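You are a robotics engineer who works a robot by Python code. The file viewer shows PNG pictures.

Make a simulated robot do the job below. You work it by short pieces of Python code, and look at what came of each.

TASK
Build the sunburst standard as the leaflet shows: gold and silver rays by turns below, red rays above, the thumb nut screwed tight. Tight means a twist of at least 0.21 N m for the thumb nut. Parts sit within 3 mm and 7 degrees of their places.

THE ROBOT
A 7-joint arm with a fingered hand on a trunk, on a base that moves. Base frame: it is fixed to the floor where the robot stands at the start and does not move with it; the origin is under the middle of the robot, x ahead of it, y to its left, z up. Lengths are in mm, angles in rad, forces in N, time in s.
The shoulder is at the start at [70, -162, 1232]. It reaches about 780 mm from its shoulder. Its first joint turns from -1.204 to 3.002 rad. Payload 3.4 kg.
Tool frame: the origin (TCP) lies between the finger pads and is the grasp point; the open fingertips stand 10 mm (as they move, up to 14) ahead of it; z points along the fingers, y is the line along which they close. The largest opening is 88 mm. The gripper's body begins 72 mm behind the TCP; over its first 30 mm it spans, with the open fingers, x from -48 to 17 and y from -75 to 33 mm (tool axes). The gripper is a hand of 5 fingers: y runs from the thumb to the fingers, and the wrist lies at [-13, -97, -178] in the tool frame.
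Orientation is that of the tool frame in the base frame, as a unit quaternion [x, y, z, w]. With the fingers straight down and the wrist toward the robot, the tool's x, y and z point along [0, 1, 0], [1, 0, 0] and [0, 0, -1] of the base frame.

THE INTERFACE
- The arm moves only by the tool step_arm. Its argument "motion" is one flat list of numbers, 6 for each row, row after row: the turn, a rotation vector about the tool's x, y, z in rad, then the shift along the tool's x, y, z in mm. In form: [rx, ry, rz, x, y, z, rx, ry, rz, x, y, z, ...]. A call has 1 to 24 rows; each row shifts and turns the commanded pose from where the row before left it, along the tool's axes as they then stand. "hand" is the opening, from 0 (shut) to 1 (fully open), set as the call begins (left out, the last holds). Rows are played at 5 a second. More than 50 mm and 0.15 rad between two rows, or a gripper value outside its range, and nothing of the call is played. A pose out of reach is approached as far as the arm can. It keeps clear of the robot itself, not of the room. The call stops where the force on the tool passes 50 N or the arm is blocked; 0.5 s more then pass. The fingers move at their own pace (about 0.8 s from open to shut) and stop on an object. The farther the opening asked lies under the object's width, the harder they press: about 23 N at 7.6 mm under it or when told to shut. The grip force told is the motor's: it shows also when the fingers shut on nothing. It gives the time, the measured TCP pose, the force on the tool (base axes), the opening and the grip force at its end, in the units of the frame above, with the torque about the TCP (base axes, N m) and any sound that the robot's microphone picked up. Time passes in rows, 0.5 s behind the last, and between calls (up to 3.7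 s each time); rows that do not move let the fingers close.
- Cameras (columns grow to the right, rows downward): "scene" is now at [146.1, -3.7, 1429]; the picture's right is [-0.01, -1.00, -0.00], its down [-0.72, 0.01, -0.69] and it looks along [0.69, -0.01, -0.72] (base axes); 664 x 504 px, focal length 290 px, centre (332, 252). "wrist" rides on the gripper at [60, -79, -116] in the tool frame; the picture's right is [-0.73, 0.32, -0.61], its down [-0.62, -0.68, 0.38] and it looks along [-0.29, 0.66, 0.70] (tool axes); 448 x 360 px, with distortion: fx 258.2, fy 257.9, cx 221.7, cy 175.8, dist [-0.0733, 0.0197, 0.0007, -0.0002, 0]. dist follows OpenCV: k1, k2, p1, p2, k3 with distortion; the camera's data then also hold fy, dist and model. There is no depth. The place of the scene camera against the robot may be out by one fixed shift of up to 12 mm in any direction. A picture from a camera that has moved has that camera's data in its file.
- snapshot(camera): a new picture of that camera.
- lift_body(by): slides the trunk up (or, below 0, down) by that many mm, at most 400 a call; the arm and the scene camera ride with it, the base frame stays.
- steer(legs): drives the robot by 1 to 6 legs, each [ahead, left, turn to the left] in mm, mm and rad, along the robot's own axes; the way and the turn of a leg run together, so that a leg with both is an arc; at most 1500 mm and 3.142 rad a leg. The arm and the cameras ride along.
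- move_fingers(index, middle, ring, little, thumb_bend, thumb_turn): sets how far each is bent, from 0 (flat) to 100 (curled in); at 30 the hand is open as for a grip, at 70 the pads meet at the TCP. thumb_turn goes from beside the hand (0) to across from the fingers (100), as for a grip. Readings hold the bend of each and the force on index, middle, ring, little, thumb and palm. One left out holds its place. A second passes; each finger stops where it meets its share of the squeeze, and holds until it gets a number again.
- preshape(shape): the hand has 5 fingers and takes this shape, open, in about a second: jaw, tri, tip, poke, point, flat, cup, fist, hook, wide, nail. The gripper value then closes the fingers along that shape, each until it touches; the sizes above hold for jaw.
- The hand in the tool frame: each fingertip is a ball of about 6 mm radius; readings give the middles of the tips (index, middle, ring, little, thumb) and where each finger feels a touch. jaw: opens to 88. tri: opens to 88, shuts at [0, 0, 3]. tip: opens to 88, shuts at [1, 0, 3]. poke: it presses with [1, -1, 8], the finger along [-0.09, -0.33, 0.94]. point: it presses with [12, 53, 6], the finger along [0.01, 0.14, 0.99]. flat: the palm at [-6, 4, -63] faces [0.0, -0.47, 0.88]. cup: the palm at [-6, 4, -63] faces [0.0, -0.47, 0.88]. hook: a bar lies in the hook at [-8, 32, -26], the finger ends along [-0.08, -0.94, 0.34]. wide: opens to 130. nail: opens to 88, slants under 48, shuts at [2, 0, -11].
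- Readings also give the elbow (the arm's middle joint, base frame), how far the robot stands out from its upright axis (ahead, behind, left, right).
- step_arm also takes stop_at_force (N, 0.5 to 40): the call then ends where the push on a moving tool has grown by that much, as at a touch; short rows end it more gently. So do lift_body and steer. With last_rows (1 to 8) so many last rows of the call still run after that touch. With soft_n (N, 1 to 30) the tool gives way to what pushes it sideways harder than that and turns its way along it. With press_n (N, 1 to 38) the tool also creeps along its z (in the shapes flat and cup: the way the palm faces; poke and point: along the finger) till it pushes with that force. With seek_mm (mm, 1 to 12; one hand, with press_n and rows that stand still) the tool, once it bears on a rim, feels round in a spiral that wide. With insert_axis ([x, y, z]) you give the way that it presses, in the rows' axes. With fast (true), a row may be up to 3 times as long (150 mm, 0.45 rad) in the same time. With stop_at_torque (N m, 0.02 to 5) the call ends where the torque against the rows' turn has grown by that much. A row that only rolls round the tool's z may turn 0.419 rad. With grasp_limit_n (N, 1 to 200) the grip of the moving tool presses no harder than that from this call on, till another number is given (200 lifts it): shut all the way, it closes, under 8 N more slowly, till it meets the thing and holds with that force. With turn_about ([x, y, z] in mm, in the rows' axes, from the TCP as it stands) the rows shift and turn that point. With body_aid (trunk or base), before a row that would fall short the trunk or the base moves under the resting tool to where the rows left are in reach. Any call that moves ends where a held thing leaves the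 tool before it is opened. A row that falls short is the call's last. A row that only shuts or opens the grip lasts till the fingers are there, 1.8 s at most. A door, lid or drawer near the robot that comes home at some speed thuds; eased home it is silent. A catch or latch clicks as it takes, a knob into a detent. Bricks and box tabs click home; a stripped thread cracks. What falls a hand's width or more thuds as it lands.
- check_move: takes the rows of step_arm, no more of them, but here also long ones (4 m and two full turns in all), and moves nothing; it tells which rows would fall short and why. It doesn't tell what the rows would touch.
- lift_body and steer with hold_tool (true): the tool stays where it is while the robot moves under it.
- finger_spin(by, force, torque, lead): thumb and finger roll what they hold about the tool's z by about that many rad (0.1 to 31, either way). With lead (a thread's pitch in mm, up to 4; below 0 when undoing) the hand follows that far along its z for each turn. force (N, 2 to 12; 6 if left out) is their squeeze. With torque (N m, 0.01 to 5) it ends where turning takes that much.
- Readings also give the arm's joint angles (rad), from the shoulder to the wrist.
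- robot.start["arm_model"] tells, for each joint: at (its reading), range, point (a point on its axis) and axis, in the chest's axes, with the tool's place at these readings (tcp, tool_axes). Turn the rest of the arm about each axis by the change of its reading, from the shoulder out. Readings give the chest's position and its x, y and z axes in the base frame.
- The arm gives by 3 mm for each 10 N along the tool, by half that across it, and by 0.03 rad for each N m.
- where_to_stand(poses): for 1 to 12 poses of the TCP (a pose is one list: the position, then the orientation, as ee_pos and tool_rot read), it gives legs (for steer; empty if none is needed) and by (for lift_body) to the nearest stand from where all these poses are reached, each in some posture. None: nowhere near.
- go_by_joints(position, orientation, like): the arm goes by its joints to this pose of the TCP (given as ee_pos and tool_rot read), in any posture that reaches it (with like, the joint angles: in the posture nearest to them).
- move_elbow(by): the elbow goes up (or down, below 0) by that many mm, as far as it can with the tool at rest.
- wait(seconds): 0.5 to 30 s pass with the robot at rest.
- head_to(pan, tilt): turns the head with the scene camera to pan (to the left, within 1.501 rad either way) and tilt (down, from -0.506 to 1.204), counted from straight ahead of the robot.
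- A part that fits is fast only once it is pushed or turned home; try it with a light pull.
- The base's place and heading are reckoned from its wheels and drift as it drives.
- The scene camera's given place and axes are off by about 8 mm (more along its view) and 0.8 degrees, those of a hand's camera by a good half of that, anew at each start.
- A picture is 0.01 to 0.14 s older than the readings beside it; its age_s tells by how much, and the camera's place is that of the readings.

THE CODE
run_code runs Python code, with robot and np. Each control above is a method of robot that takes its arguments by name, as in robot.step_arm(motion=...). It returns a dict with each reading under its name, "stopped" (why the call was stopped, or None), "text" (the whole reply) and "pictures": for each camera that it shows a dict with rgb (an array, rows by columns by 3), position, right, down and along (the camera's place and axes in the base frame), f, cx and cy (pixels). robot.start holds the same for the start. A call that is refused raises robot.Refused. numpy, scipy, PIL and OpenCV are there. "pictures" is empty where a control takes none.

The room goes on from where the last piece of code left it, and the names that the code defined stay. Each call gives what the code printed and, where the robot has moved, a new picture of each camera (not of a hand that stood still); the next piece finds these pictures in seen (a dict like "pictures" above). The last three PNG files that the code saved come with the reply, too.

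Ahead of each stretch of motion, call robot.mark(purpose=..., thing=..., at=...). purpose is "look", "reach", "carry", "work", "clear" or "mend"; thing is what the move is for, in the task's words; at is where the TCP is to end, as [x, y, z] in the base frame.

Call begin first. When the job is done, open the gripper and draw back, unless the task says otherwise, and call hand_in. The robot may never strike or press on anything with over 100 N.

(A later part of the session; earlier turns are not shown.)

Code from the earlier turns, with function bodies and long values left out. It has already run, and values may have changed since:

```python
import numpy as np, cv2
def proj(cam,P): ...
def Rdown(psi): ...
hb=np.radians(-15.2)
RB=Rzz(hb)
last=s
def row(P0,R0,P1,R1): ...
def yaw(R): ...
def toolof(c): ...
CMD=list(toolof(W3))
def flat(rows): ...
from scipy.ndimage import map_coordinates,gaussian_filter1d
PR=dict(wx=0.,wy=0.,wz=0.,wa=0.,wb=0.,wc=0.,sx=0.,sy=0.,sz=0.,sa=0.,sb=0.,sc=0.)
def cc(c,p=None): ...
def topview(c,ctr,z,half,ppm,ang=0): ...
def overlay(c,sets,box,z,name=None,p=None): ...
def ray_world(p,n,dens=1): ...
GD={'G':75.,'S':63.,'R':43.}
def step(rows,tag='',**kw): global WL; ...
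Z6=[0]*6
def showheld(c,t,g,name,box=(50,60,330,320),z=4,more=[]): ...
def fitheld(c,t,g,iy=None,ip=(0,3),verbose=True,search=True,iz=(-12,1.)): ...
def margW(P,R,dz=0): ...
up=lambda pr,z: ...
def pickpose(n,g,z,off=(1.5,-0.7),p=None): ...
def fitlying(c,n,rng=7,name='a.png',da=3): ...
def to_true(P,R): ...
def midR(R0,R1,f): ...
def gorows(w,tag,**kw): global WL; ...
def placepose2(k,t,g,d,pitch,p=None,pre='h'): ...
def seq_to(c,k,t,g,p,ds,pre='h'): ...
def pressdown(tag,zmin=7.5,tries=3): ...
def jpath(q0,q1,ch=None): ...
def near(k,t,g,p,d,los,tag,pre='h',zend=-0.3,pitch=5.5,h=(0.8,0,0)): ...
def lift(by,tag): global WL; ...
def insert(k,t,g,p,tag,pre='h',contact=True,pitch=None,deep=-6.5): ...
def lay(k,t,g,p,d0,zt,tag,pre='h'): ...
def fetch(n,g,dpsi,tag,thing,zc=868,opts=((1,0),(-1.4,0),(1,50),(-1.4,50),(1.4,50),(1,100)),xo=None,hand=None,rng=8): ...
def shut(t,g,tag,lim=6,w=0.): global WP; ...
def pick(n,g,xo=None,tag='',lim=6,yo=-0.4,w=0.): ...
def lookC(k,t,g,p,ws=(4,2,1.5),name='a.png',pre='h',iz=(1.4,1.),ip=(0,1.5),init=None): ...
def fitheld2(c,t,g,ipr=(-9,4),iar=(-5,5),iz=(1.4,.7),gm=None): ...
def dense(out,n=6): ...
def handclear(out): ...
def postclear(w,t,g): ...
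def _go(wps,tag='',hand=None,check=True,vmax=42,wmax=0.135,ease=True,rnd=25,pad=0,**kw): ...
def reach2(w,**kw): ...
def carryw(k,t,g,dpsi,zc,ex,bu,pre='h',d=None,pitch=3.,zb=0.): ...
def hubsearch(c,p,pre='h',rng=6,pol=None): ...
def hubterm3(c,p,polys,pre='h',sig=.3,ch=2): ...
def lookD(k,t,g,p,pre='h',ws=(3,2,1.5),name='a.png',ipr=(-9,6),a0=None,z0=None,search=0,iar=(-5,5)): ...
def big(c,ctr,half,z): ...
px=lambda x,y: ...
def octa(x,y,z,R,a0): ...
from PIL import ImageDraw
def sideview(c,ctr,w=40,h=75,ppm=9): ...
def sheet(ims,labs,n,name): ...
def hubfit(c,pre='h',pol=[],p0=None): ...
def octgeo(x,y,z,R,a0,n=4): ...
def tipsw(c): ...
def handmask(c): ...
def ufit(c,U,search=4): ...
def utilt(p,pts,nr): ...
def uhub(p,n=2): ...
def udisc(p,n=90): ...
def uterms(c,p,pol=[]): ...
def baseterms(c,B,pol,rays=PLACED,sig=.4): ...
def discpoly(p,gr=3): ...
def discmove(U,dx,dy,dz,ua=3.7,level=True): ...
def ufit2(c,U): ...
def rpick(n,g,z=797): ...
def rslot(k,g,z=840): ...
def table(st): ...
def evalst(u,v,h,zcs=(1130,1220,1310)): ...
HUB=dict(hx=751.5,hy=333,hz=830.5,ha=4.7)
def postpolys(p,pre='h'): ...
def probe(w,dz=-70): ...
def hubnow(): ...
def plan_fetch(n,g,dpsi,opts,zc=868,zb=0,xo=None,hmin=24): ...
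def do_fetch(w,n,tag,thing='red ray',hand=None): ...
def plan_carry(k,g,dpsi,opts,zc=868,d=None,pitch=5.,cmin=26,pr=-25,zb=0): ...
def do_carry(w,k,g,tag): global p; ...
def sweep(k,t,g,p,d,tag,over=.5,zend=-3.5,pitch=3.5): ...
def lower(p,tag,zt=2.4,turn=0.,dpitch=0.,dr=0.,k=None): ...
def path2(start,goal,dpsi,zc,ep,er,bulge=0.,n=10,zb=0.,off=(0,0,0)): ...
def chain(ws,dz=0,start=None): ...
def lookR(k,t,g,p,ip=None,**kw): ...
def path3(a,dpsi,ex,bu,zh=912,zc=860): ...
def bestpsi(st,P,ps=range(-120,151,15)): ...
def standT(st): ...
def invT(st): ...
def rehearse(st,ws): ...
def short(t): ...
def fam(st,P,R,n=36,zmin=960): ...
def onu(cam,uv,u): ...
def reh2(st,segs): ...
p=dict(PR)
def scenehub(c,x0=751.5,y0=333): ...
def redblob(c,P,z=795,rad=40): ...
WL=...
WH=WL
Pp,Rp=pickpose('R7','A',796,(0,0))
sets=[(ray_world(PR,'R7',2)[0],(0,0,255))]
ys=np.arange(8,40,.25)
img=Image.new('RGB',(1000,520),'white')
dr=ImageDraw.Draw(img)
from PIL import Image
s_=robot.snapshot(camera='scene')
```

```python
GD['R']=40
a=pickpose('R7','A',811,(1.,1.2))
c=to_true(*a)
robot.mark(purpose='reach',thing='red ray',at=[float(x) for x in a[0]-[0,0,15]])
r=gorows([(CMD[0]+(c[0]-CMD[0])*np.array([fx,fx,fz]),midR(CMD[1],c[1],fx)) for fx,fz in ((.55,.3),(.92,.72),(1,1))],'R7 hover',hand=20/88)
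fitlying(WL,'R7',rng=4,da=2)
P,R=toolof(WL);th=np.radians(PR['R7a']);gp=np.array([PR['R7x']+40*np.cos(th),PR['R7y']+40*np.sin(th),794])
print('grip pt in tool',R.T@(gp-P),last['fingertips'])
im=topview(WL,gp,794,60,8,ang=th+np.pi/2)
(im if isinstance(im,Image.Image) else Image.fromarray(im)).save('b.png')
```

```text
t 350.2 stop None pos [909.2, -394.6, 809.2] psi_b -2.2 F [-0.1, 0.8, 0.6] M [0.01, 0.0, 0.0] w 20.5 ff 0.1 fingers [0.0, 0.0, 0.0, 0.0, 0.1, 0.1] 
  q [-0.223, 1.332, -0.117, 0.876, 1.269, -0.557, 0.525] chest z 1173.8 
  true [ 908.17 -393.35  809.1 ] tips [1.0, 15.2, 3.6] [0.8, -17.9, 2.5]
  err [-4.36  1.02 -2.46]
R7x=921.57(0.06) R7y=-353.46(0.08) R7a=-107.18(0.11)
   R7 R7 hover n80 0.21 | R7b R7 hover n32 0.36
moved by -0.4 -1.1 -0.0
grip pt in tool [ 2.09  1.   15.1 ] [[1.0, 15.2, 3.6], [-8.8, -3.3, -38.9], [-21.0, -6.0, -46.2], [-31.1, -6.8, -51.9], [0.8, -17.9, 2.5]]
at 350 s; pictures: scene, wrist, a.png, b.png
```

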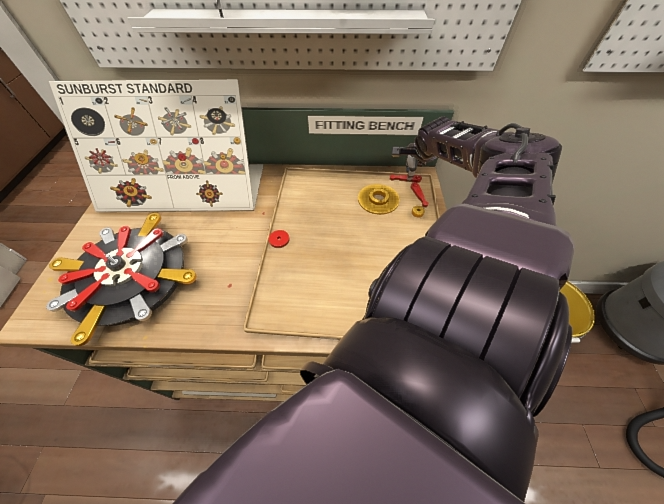

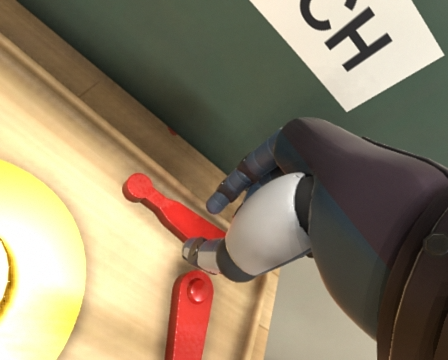

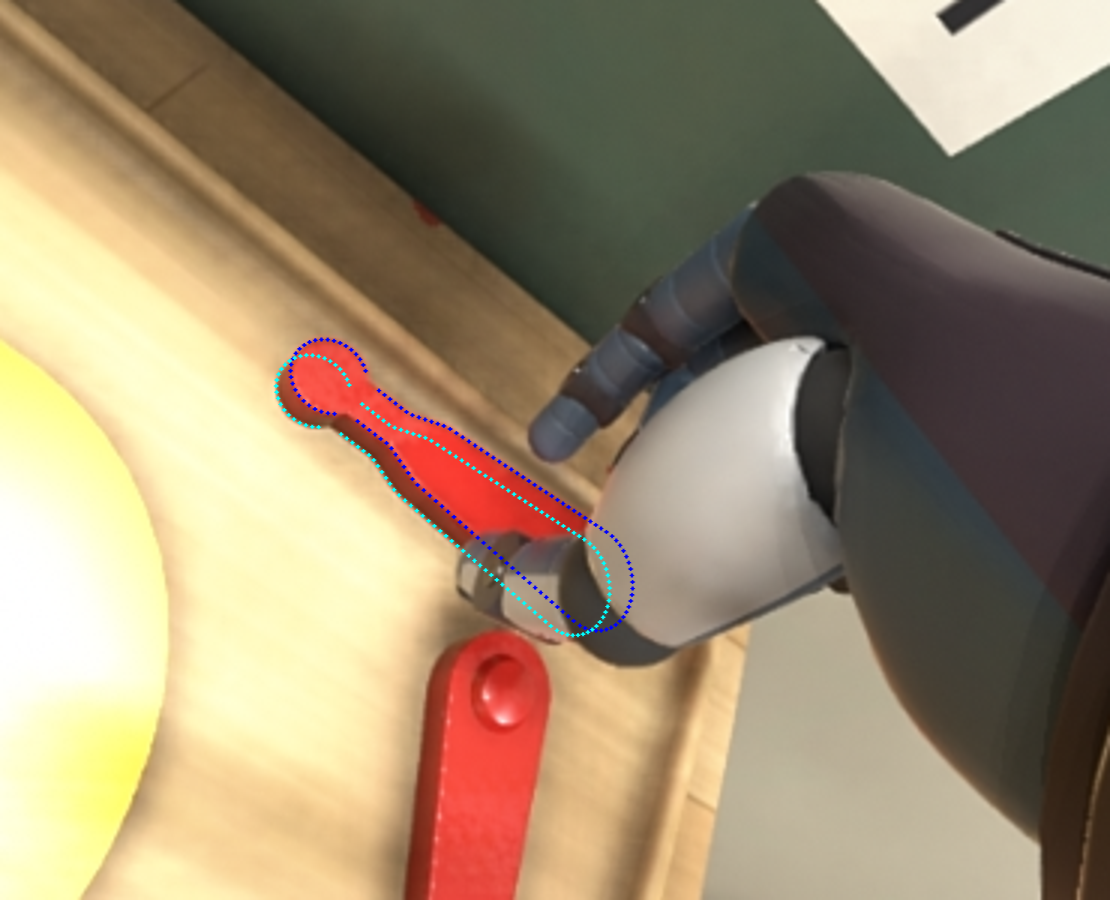

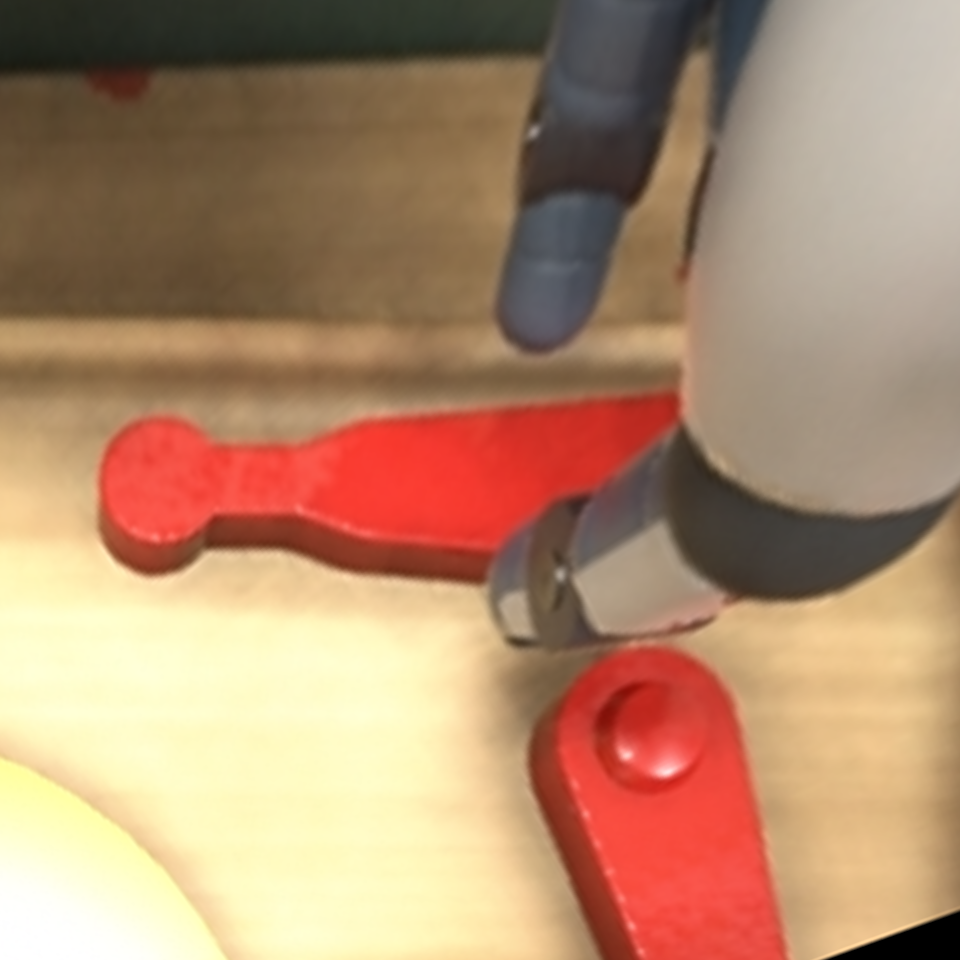

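```python
P,R=toolof(WL);ex=R[:,0]*[1,1,0];ey=R[:,1]*[1,1,0]
w=[(CMD[0]+ex*1.1*min(1,(i+1)/2)+ey*dy+[0,0,z-P[2]],CMD[1]) for i,(dy,z) in enumerate([(-.7,804.5),(-1.1,802),(-2.4,800.3),(-3.7,798.5),(-4,796.9)])]
r=gorows(w,'R7 down');print(r.get('touch'))
fitlying(WL,'R7',rng=5,da=5)
P,R=toolof(WL);th=np.radians(PR['R7a']);gp=np.array([PR['R7x']+40*np.cos(th),PR['R7y']+40*np.sin(th),794])
print('grip pt in tool',R.T@(gp-P),last['fingertips'])
```

```text
t 351.6 stop None pos [906.2, -392.2, 798.7] psi_b -2.0 F [-2.4, 0.7, 3.4] M [0.01, -0.06, 0.01] w 17.6 ff 0.0 fingers [4.2, 0.0, 0.1, 0.0, 0.0, 0.0] 
  q [-0.188, 1.302, -0.134, 0.862, 1.234, -0.548, 0.527] chest z 1173.8 
  true [ 904.63 -391.27  799.79] tips [1.5, 14.1, 3.7] [0.8, -17.9, 2.5]
  err [-4.42  0.85  0.42]
[[3.3, 19.4, 4.9], None, None, None, None]
R7x=916.16(0.06) R7y=-352.42(0.08) R7a=-106.81(0.14)
   R7 R7 down n70 0.28 | R7b R7 down n31 0.54
moved by -5.4 1.0 0.4
grip pt in tool [ 0.53 -0.22  5.78] [[1.5, 14.1, 3.7], [-6.4, -3.0, -38.7], [-21.0, -6.0, -46.2], [-31.1, -6.8, -51.9], [0.8, -17.9, 2.5]]
at 352 s; pictures: scene, wrist, a.png
```

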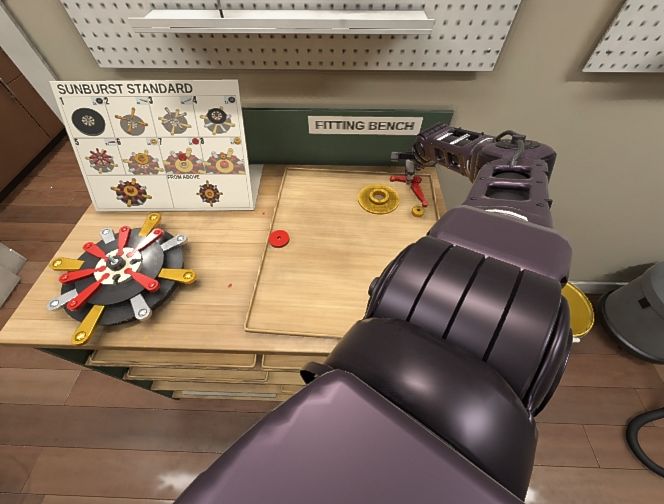

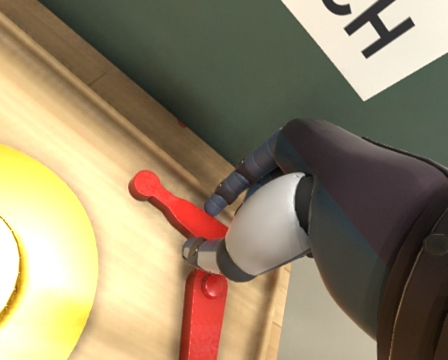

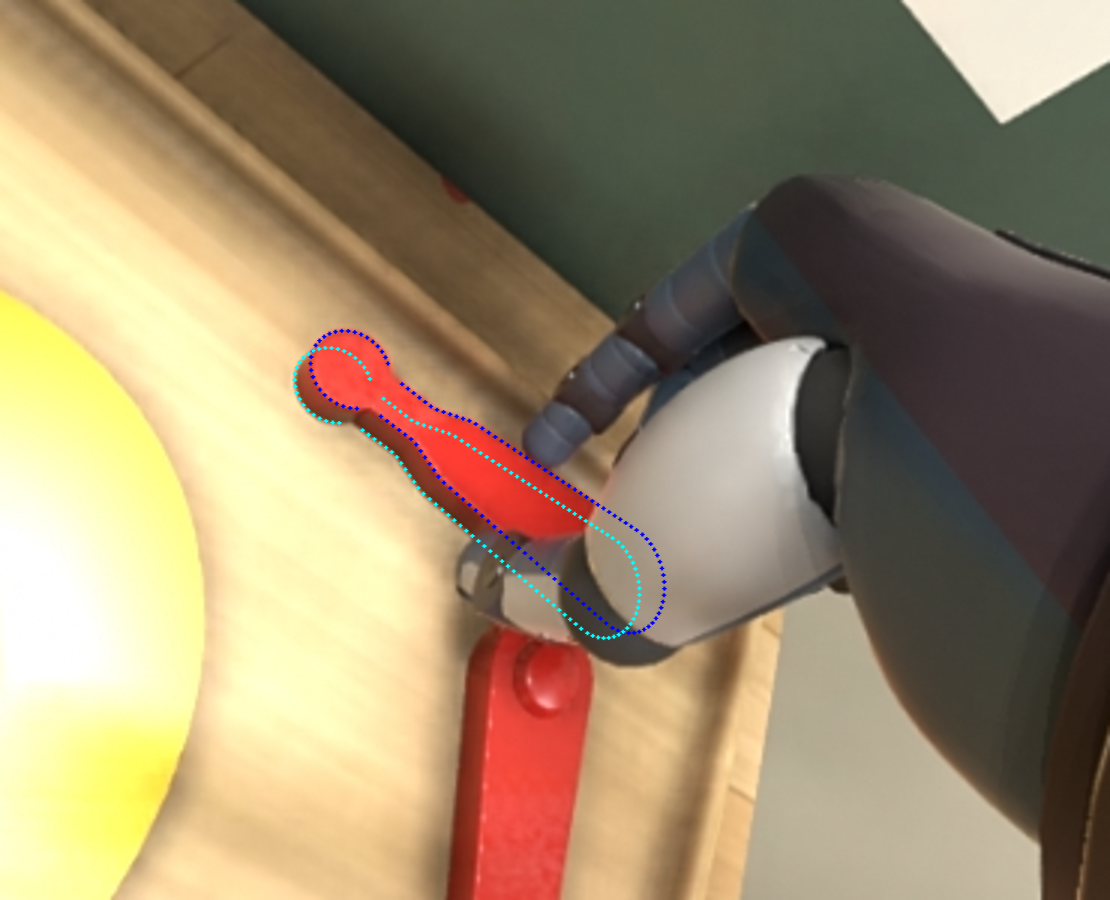

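```python
P,R=toolof(WL);ex=R[:,0]*[1,1,0];ey=R[:,1]*[1,1,0]
w=[(CMD[0]+ey*dy+[0,0,dz],CMD[1]) for dy,dz in [(-1.4,0),(-2.3,-.6)]]
r=gorows(w,'R7 down2');print(r.get('touch'))
tc=r.get('touch')[0]
if tc is None or tc[2]>7 or tc[1]<12:
    ok=pressdown('R7');print(ok)
    if ok:r=shut('R','A','R7')
```

```text
t 352.3 stop None pos [903.3, -390.5, 797.9] psi_b -2.0 F [-1.6, 0.9, -0.2] M [0.01, -0.02, -0.01] w 21.3 ff 0.0 fingers [2.2, 0.0, 0.0, 0.1, 0.0, 0.0] 
  q [-0.223, 1.311, -0.127, 0.885, 1.229, -0.538, 0.56] chest z 1174.1 
  true [ 902.8  -390.43  798.04] tips [0.0, 15.6, 3.9] [0.8, -17.9, 2.5]
  err [-4.05  1.   -0.73]
[[0.7, 21.1, 3.4], None, None, None, None]
at 352 s; pictures: scene, wrist
```

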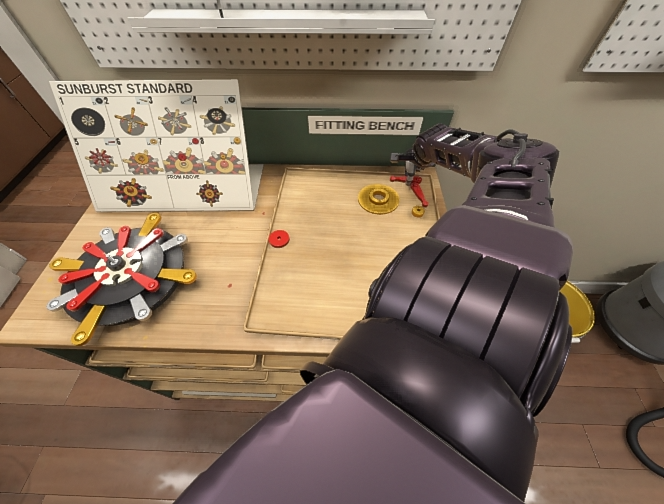

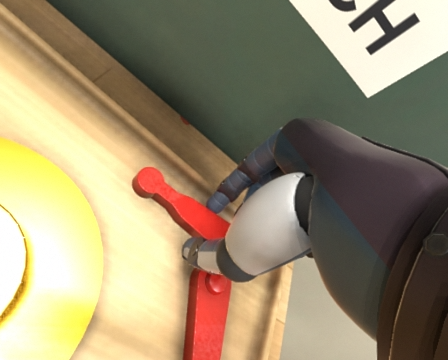

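```python
r=step([[0,0,0,0,-1.3,0],Z6,Z6],'R7 press',press_n=3);print(r.get('touch'),r.get('mean force'))
fitlying(WL,'R7',rng=4,da=4)
P,R=toolof(WL);th=np.radians(PR['R7a']);gp=np.array([PR['R7x']+40*np.cos(th),PR['R7y']+40*np.sin(th),794])
print('grip pt in tool',R.T@(gp-P),last['fingertips'])
tz=[x[2] for x in r['touch'] if x is not None]
if tz and max(tz)>=7.5: r=shut('R','A','R7')
```

```text
t 353.4 stop None pos [901.7, -392.0, 797.0] psi_b -2.0 F [-0.4, 0.7, 2.2] M [-0.05, -0.06, -0.01] w 20.3 ff 0.0 fingers [2.7, 0.1, 0.1, 0.0, 0.2, 0.0] 
  q [-0.241, 1.312, -0.124, 0.894, 1.227, -0.531, 0.574] chest z 1174.2 
  true [ 900.53 -389.31  796.53] tips [0.3, 17.1, 4.3] [0.8, -17.9, 2.5]
[[0.8, 22.6, 5.2], None, None, None, None] [-1.16, 0.61, 2.0]
R7x=914.62(0.06) R7y=-351.45(0.08) R7a=-106.90(0.14)
   R7 R7 press n73 0.34 | R7b R7 press n33 0.47
moved by -1.5 1.0 -0.1
grip pt in tool [0.34 2.47 2.53] [[0.3, 17.1, 4.3], [-6.4, -3.0, -38.7], [-21.0, -6.0, -46.2], [-31.1, -6.8, -51.9], [0.8, -17.9, 2.5]]
at 353 s; pictures: scene, wrist, a.png
```

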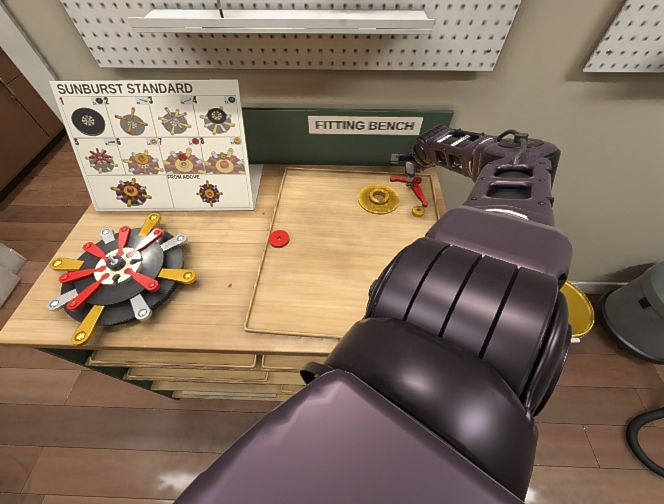

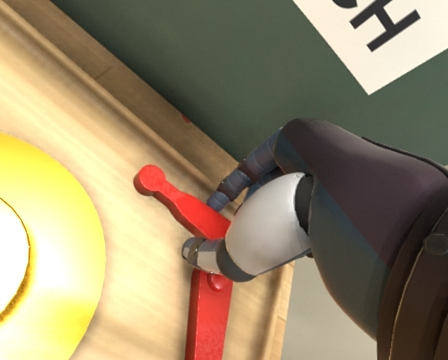

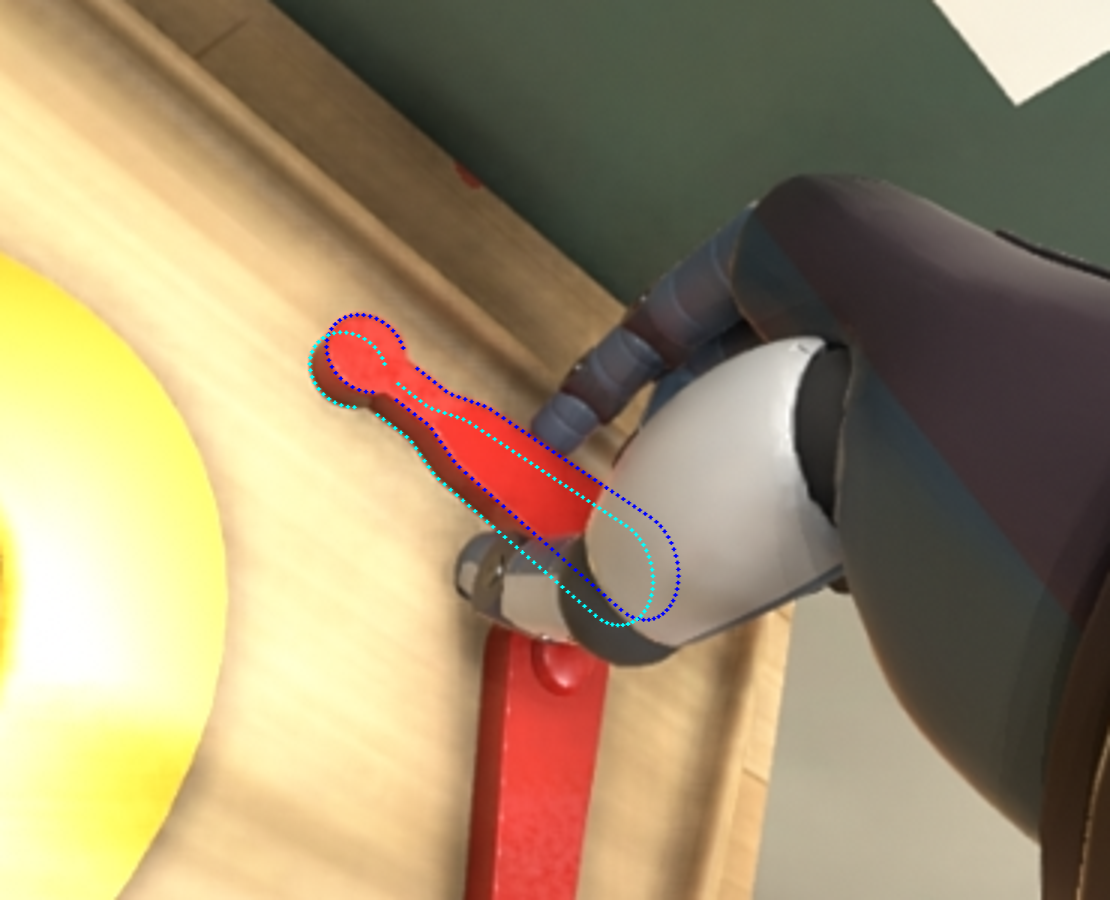

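```python
r=shut('R','A','R7')
```

```text
t 354.8 stop None pos [901.3, -391.3, 796.9] psi_b -2.0 F [0.0, -1.4, 3.0] M [0.01, -0.04, -0.02] w 8.4 ff 5.8 fingers [9.1, 0.0, 0.1, 0.1, 6.3, 0.0] 
  q [-0.241, 1.312, -0.124, 0.894, 1.227, -0.531, 0.574] chest z 1174.2 
  true [ 902.18 -390.15  796.94] tips [1.8, 11.8, 4.2] [-0.2, -13.2, 2.6]
[[1.6, 10.5, 5.7], None, None, None, [-0.1, -9.2, 2.5]] [63.0, 97.0, 99.0, 100.0, 65.0, 100.0]
ix=0.50(0.09) iy=-0.91(0.29) iz=1.83(0.49) ia=4.00(0.53) ip=2.45(0.88) ir=-0.11(0.48)
   top R7 shut n61 0.16 | bot R7 shut n29 0.32
at 355 s; pictures: scene, wrist, a.png
```

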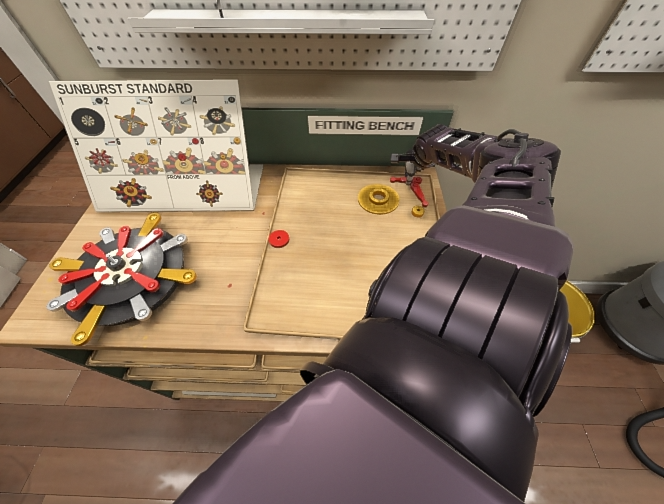

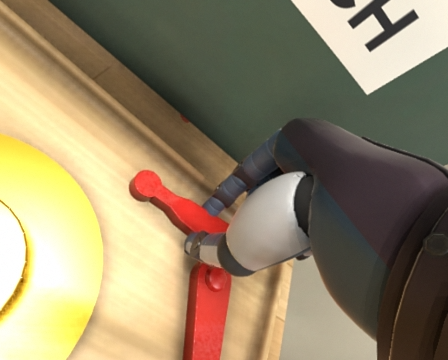

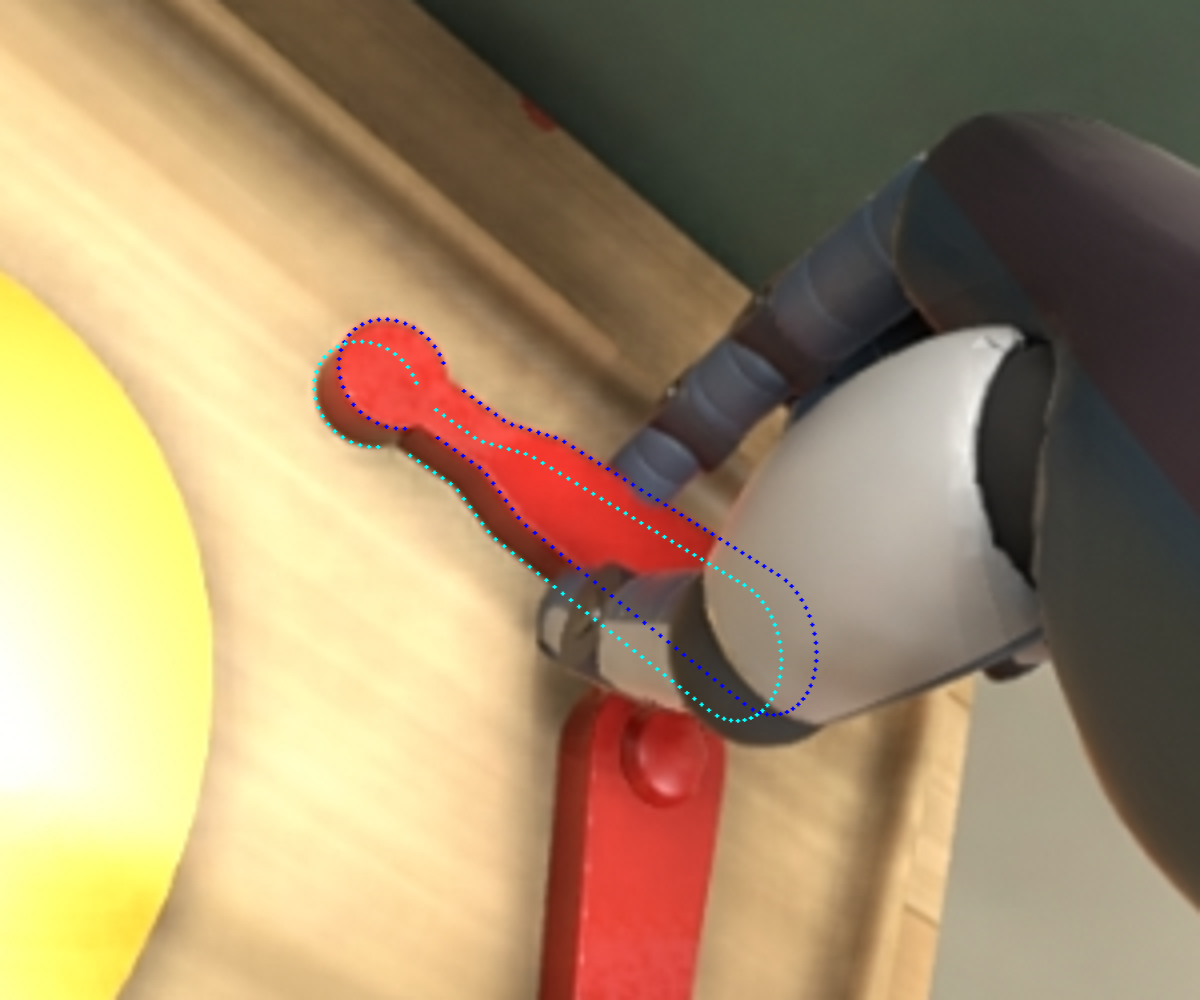

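```python
fitheld(WL,'R','A',iz=(1.6,.5),ip=(0.5,.6));PR.update(HUB)
goal=placepose2(6,'R','A',(4,-5,10),5.,pre='h');print(goal[0],np.degrees(yaw(goal[1])-hb))
for dz in (80,100,120,150):
    st=(CMD[0]+[0,0,dz],CMD[1]);a_=np.radians(PR['ha']+45*6)
    P0=st[0];B_=goal[0]+[10*np.cos(a_),10*np.sin(a_),0];B_[2]=862
    y0=yaw(st[1]);y1=yaw(goal[1]);y1+=2*np.pi*round((y0-y1)/(2*np.pi))
    w=[st]+[(P0+(B_-P0)*f+RB[:,0]*(-20)*np.sin(np.pi*f),Rdown(y0+(y1-y0)*f)) for f in np.linspace(0,1,9)[1:]]+[goal,up(goal,-25)]
    print(dz,chain(w,dz),[round(margW(P,R,dz),2) for P,R in w[::2]])
```

```text
ix=0.43(0.08) iy=-1.06(0.22) iz=1.56(0.35) ia=3.19(0.32) ip=1.08(0.49) ir=-0.13(0.48)
   top R7 shut n61 0.18 | bot R7 shut n28 0.37
[756.15 257.28 853.76] 15.739081894739062
80 every row is in reach [np.float64(0.51), np.float64(0.71), np.float64(0.4), np.float64(0.28), np.float64(0.33), np.float64(0.35)]
100 would fall short: row 1 (row 1: the arm is stretched; short by 21.0 mm and 0.0 rad; another posture of the arm reaches the last pose; with body_aid the robot looks for a place from which the rows are in reach) [np.float64(0.51), np.float64(0.72), np.float64(0.41), np.float64(0.3), np.float64(0.36), np.float64(0.33)]
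120 would fall short: row 1 (row 1: the arm is stretched; short by 41.0 mm and 0.0 rad; another posture of the arm reaches the last pose; with body_aid the robot looks for a place from which the rows are in reach) [np.float64(0.51), np.float64(0.73), np.float64(0.42), np.float64(0.32), np.float64(0.4), 0]
150 would fall short: row 1, 2 (row 1: the arm is stretched; short by 71.0 mm and 0.0 rad; the last pose is in reach with the trunk moved by -100.0 mm; with body_aid the robot looks for a place from which the rows are in reach) [np.float64(0.51), np.float64(0.74), np.float64(0.44), np.float64(0.36), np.float64(0.43), 0]
at 355 s; pictures: scene, wrist
```

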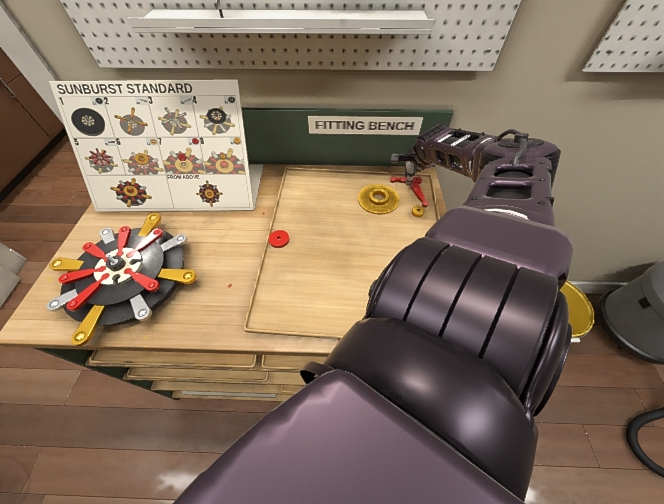

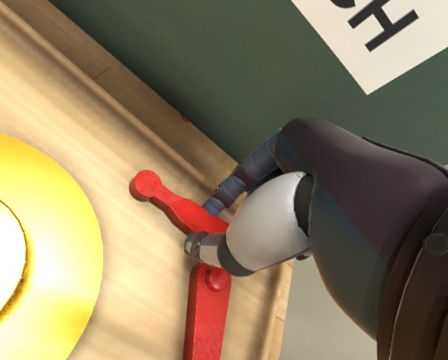

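```python
def ridechain(ws,dz):
    pts=[tuple(CMD)]+[(P-[0,0,dz],R) for P,R in ws]
    rows=[row(*a,*b) for a,b in zip(pts[:-1],pts[1:])]
    return robot.check_move(motion=flat(rows))['text'].split('\n')[0]
def wslot6(st):
    goal=placepose2(6,'R','A',(4,-5,10),5.,pre='h');a_=np.radians(PR['ha']+45*6)
    P0=st[0];B_=goal[0]+[10*np.cos(a_),10*np.sin(a_),0];B_[2]=864
    y0=yaw(st[1]);y1=yaw(goal[1]);y1+=2*np.pi*round((y0-y1)/(2*np.pi))
    return [(P0+(B_-P0)*f+RB[:,0]*(-20)*np.sin(np.pi*f),Rdown(y0+(y1-y0)*f)) for f in np.linspace(0,1,9)[1:]]+[goal]
dz=90;w=wslot6((CMD[0]+[0,0,dz],CMD[1]))
t_=ridechain(w+[up(w[-1],-25)],dz);print(t_)
if t_.startswith('every'):
    robot.mark(purpose='carry',thing='red ray',at=[float(x) for x in w[-1][0]-[0,0,18]])
    r=lift(dz,'R7 up');fitheld(WL,'R','A',iz=(1.6,.5),ip=(0.5,1));showheld(WL,'R','A','a.png',(50,90,350,340))
```

```text
every row is in reach
t 356.6 stop None pos [903.2, -391.1, 884.8] psi_b -2.2 F [0.0, -0.3, -0.2] M [0.0, 0.03, 0.01] w 8.8 ff 5.8 fingers [6.4, 0.0, 0.1, 0.1, 6.4, 0.0] 
  q [-0.244, 1.312, -0.122, 0.899, 1.222, -0.532, 0.581] chest z 1261.9 
  true [ 902.07 -389.87  884.53] [ 902.18 -390.15  886.94]
ix=0.88(0.09) iy=-0.74(0.23) iz=1.73(0.36) ia=0.79(0.42) ip=1.34(0.66) ir=1.01(0.48)
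   top R7 up n59 0.18 | bot R7 up n28 0.17
at 357 s; pictures: scene, wrist, a.png
```

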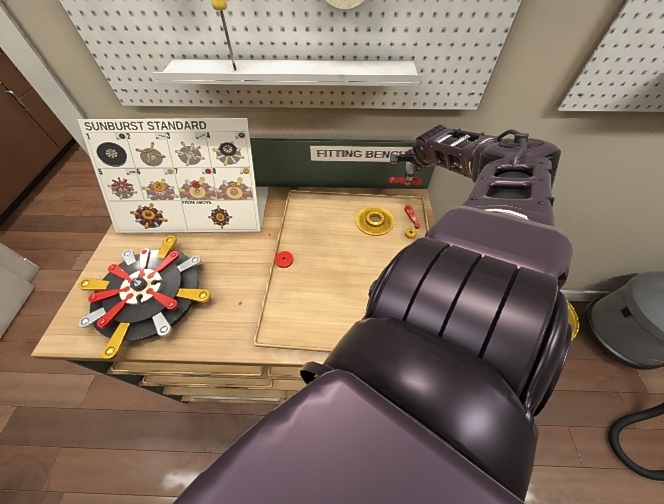

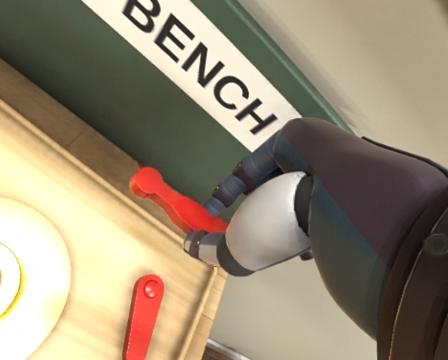

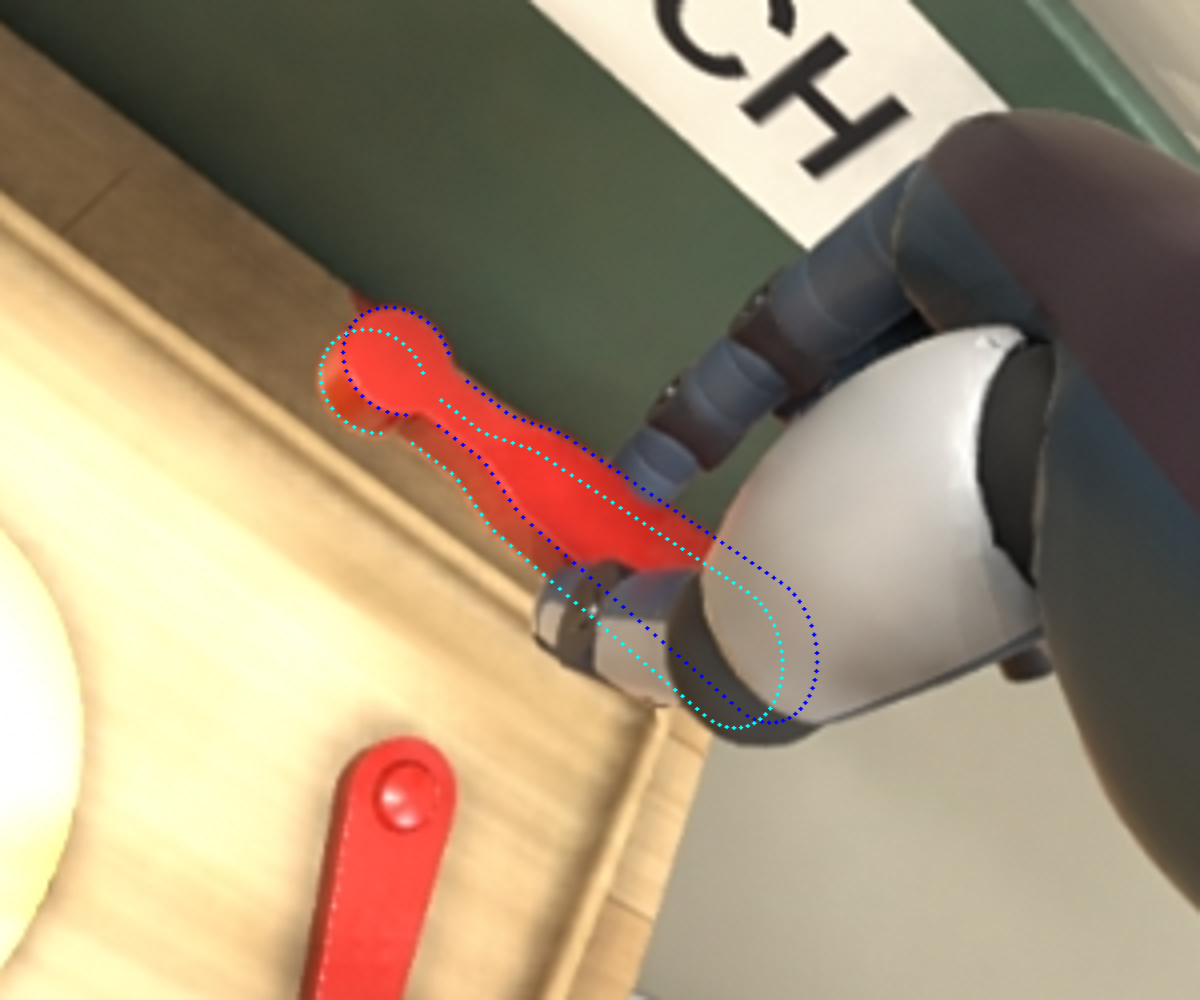

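```python
CMD[:]=toolof(WL)
w=wslot6(CMD);print(postclear(w,'R','A'),reach2(w+[up(w[-1],-25)]))
if reach2(w+[up(w[-1],-25)])[1].startswith('every'):
    k,t,g=6,'R','A';d,ye,los,M,tail=do_carry(w,k,g,'R7')
```

```text
(18, 35) (17, 'every row is in reach')
t 361.0 stop None pos [754.4, 255.4, 856.9] psi_b 18.2 F [-0.8, -0.1, 0.8] M [-0.01, -0.01, 0.01] w 8.8 ff 5.9 fingers [6.2, 0.0, 0.1, 0.1, 6.1, 0.1] 
  q [1.068, 0.253, -1.47, 0.995, 0.49, -1.347, 1.566] chest z 1264.5 
  true [754.65 255.41 857.27] err [-1.07 -1.47  3.3 ] rot mrad [-2.79 -3.97  0.76] tips [1.8, 11.8, 4.2] [1.4, -12.9, 2.7]
ix=0.80(0.10) iy=-1.10(0.26) iz=1.64(0.38) ia=-0.61(0.24) ip=0.18(0.29) ir=-0.75(0.55)
   top R7 over n61 0.29 | bot R7 over n28 0.87
hub search [24.  -0.4  1. ]
hx=753.90(0.04) hy=332.20(0.02) ha=3.62(0.03) hz=831.91(0.08)
   hub R7 over n252 0.25
tail-key [ 6.25 -4.34 11.07] yaw -1.30 los [0.22 0.62] hits at [8.68 2.48 0.  ] pitch 6.3
at 361 s; pictures: scene, wrist, a.png
```

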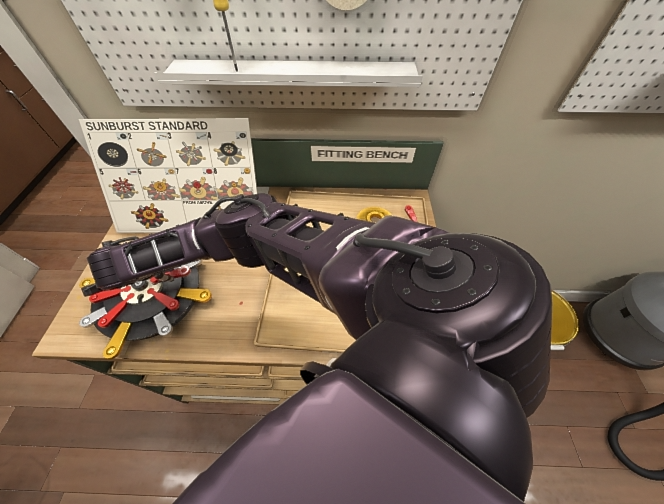

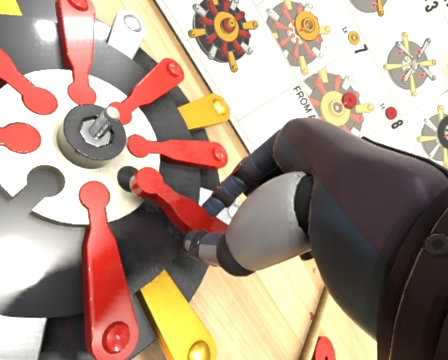

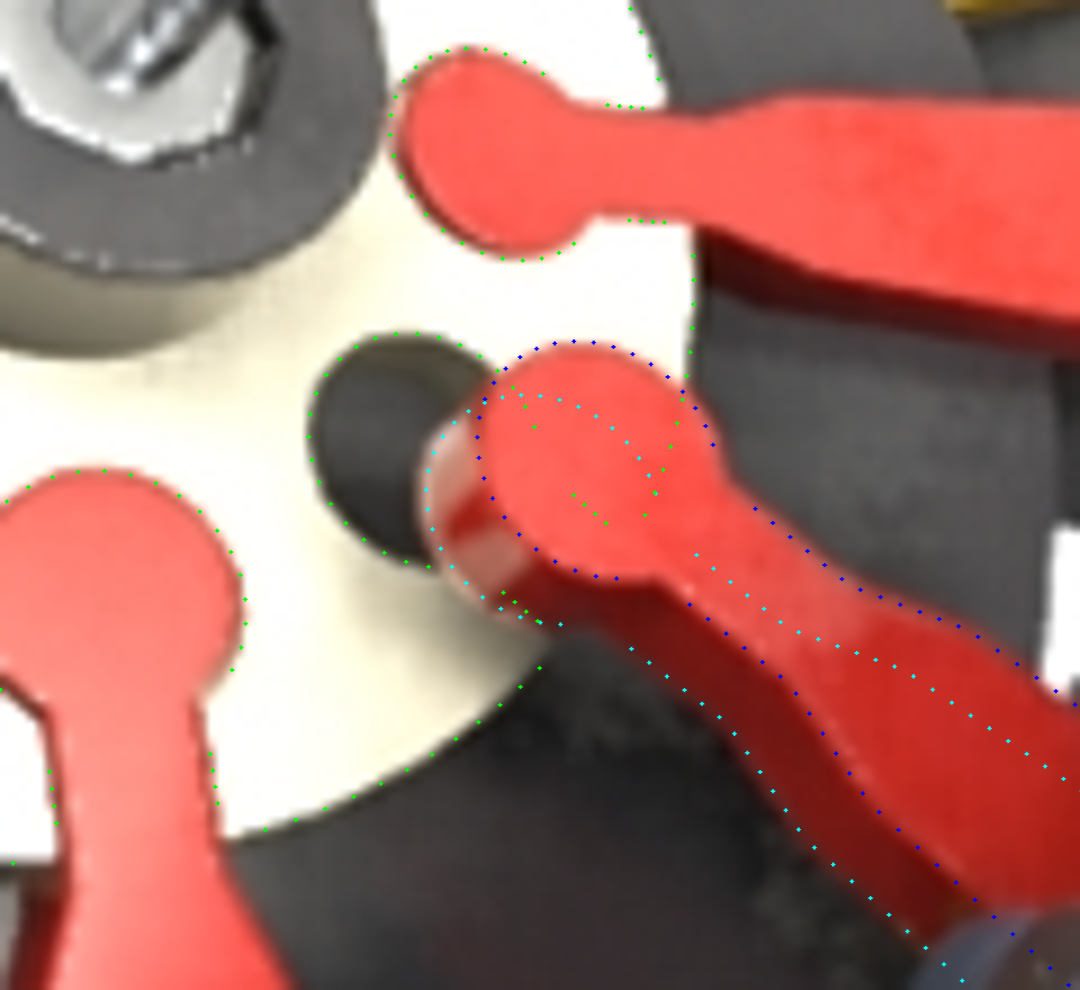

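```python
r=near(k,t,g,p,d,los,'R7',h=(0.5,0,0),zend=0.2,pitch=4.7)
d,ye,los,M,tail=lookR(k,t,g,p,search=3,hs=False);print(r.get('touch'))
```

```text
t 361.9 stop None pos [760.0, 260.6, 845.7] psi_b 19.4 F [0.3, 0.6, 0.3] M [0.0, 0.02, -0.03] w 8.8 ff 5.9 fingers [6.0, 0.1, 0.0, 0.0, 6.1, 0.0] 
  q [1.051, 0.237, -1.463, 0.934, 0.482, -1.265, 1.552] chest z 1264.5 
  true [759.65 261.8  844.47] tips [1.8, 11.8, 4.2] [1.4, -12.9, 2.7]
  err [-0.86 -0.8   2.5 ]
ix=0.80(0.10) iy=-1.07(0.26) iz=1.72(0.39) ia=-0.77(0.24) ip=0.17(0.29) ir=-1.22(0.55)
   top R7 near n60 0.22 | bot R7 near n21 0.89
hub search [24.  -0.2  0.5]
hx=754.73(0.04) hy=332.74(0.02) ha=3.76(0.03) hz=830.17(0.06)
   hub R7 near n246 0.26
tail-key [ 0.27 -0.83  1.18] yaw -0.24 los [0.17 0.61] hits at [ 0.47 -0.11  0.  ] pitch 4.5
[[0.2, 8.8, 4.1], None, None, None, [1.2, -8.9, 3.6]]
at 362 s; pictures: scene, wrist, a.png
```

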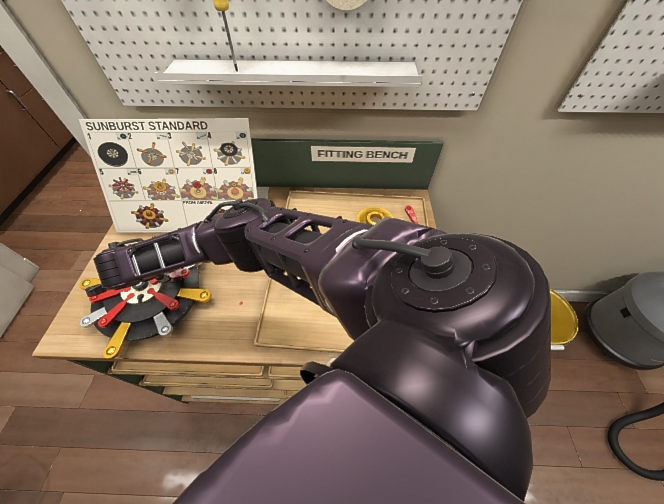

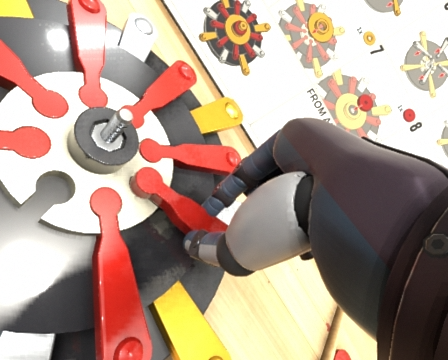

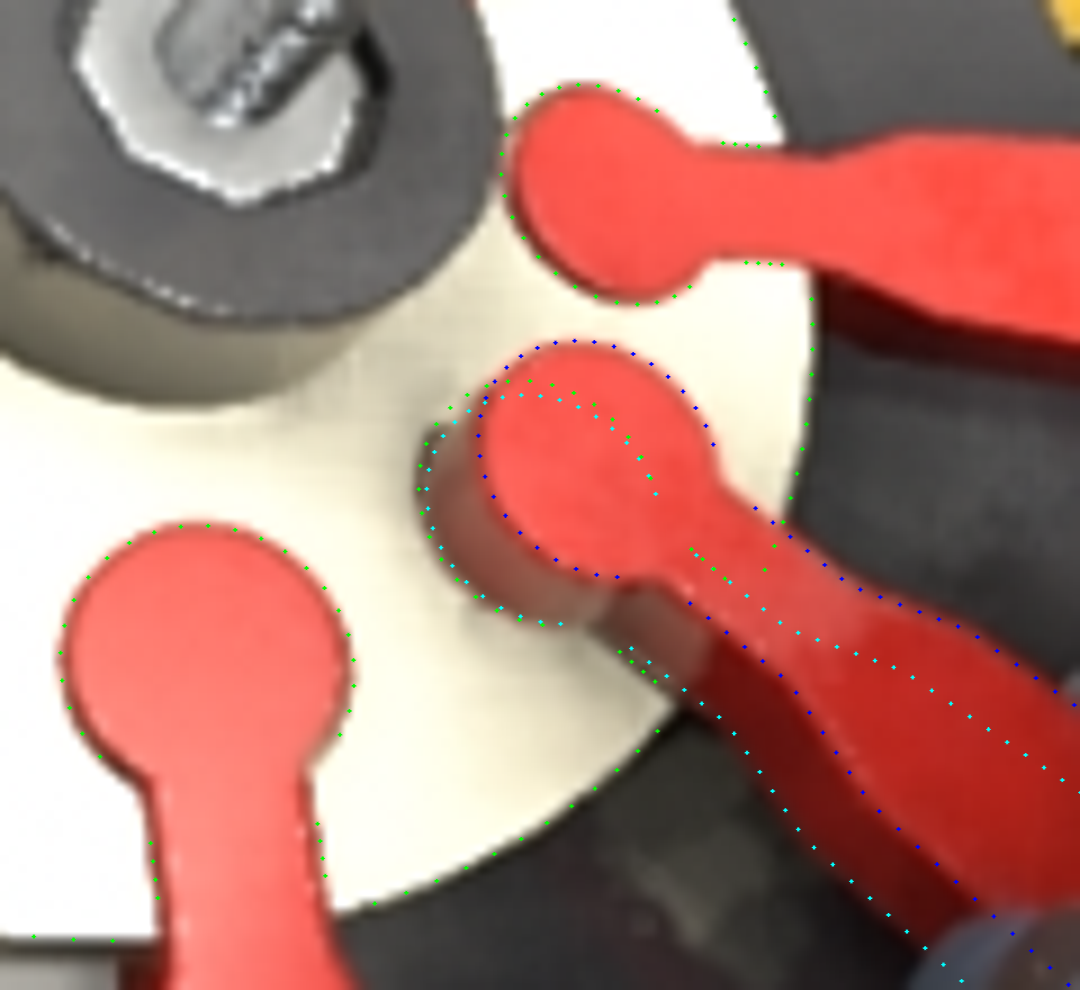

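```python
r=gorows(seq_to(WL,k,t,g,p,[[.1,-.25,.2,4.3],[-.1,.2,-.6,4],[-.15,.35,-1.4,3.7],[-.1,.15,-2.5,3.5],[0,0,-3.6,3.2]]),'R7 sweep')
d,ye,los,M,tail=lookR(k,t,g,p,search=3,hs=False,ip=(0,1.5));print(r.get('touch'))
```

```text
t 363.4 stop None pos [760.3, 260.5, 839.1] psi_b 19.5 F [-0.2, 0.0, 0.8] M [0.01, 0.03, 0.02] w 8.8 ff 5.6 fingers [6.2, 0.0, 0.0, 0.0, 6.2, 0.0] 
  q [1.037, 0.246, -1.459, 0.934, 0.464, -1.232, 1.571] chest z 1264.5 
  true [760.61 260.76 839.23] tips [1.8, 11.8, 4.2] [1.4, -12.9, 2.7]
  err [-0.88 -1.89  2.98]
ix=0.65(0.09) iy=-0.65(0.27) iz=2.26(0.41) ia=-1.10(0.58) ip=-0.53(0.89) ir=0.12(0.60)
   top R7 sweep n58 0.22 | bot R7 sweep n21 1.30
hub search [24.   0.5 -0.2]
hx=754.39(0.04) hy=331.98(0.02) ha=3.70(0.03) hz=831.46(0.06)
   hub R7 sweep n243 0.22
tail-key [ 0.61  1.43 -5.3 ] yaw -0.55 los [0.15 0.62] hits at [-0.17 -1.84  0.  ] pitch 3.7
[[0.5, 9.1, 3.3], None, None, None, [0.1, -9.4, 3.1]]
at 363 s; pictures: scene, wrist, a.png
```

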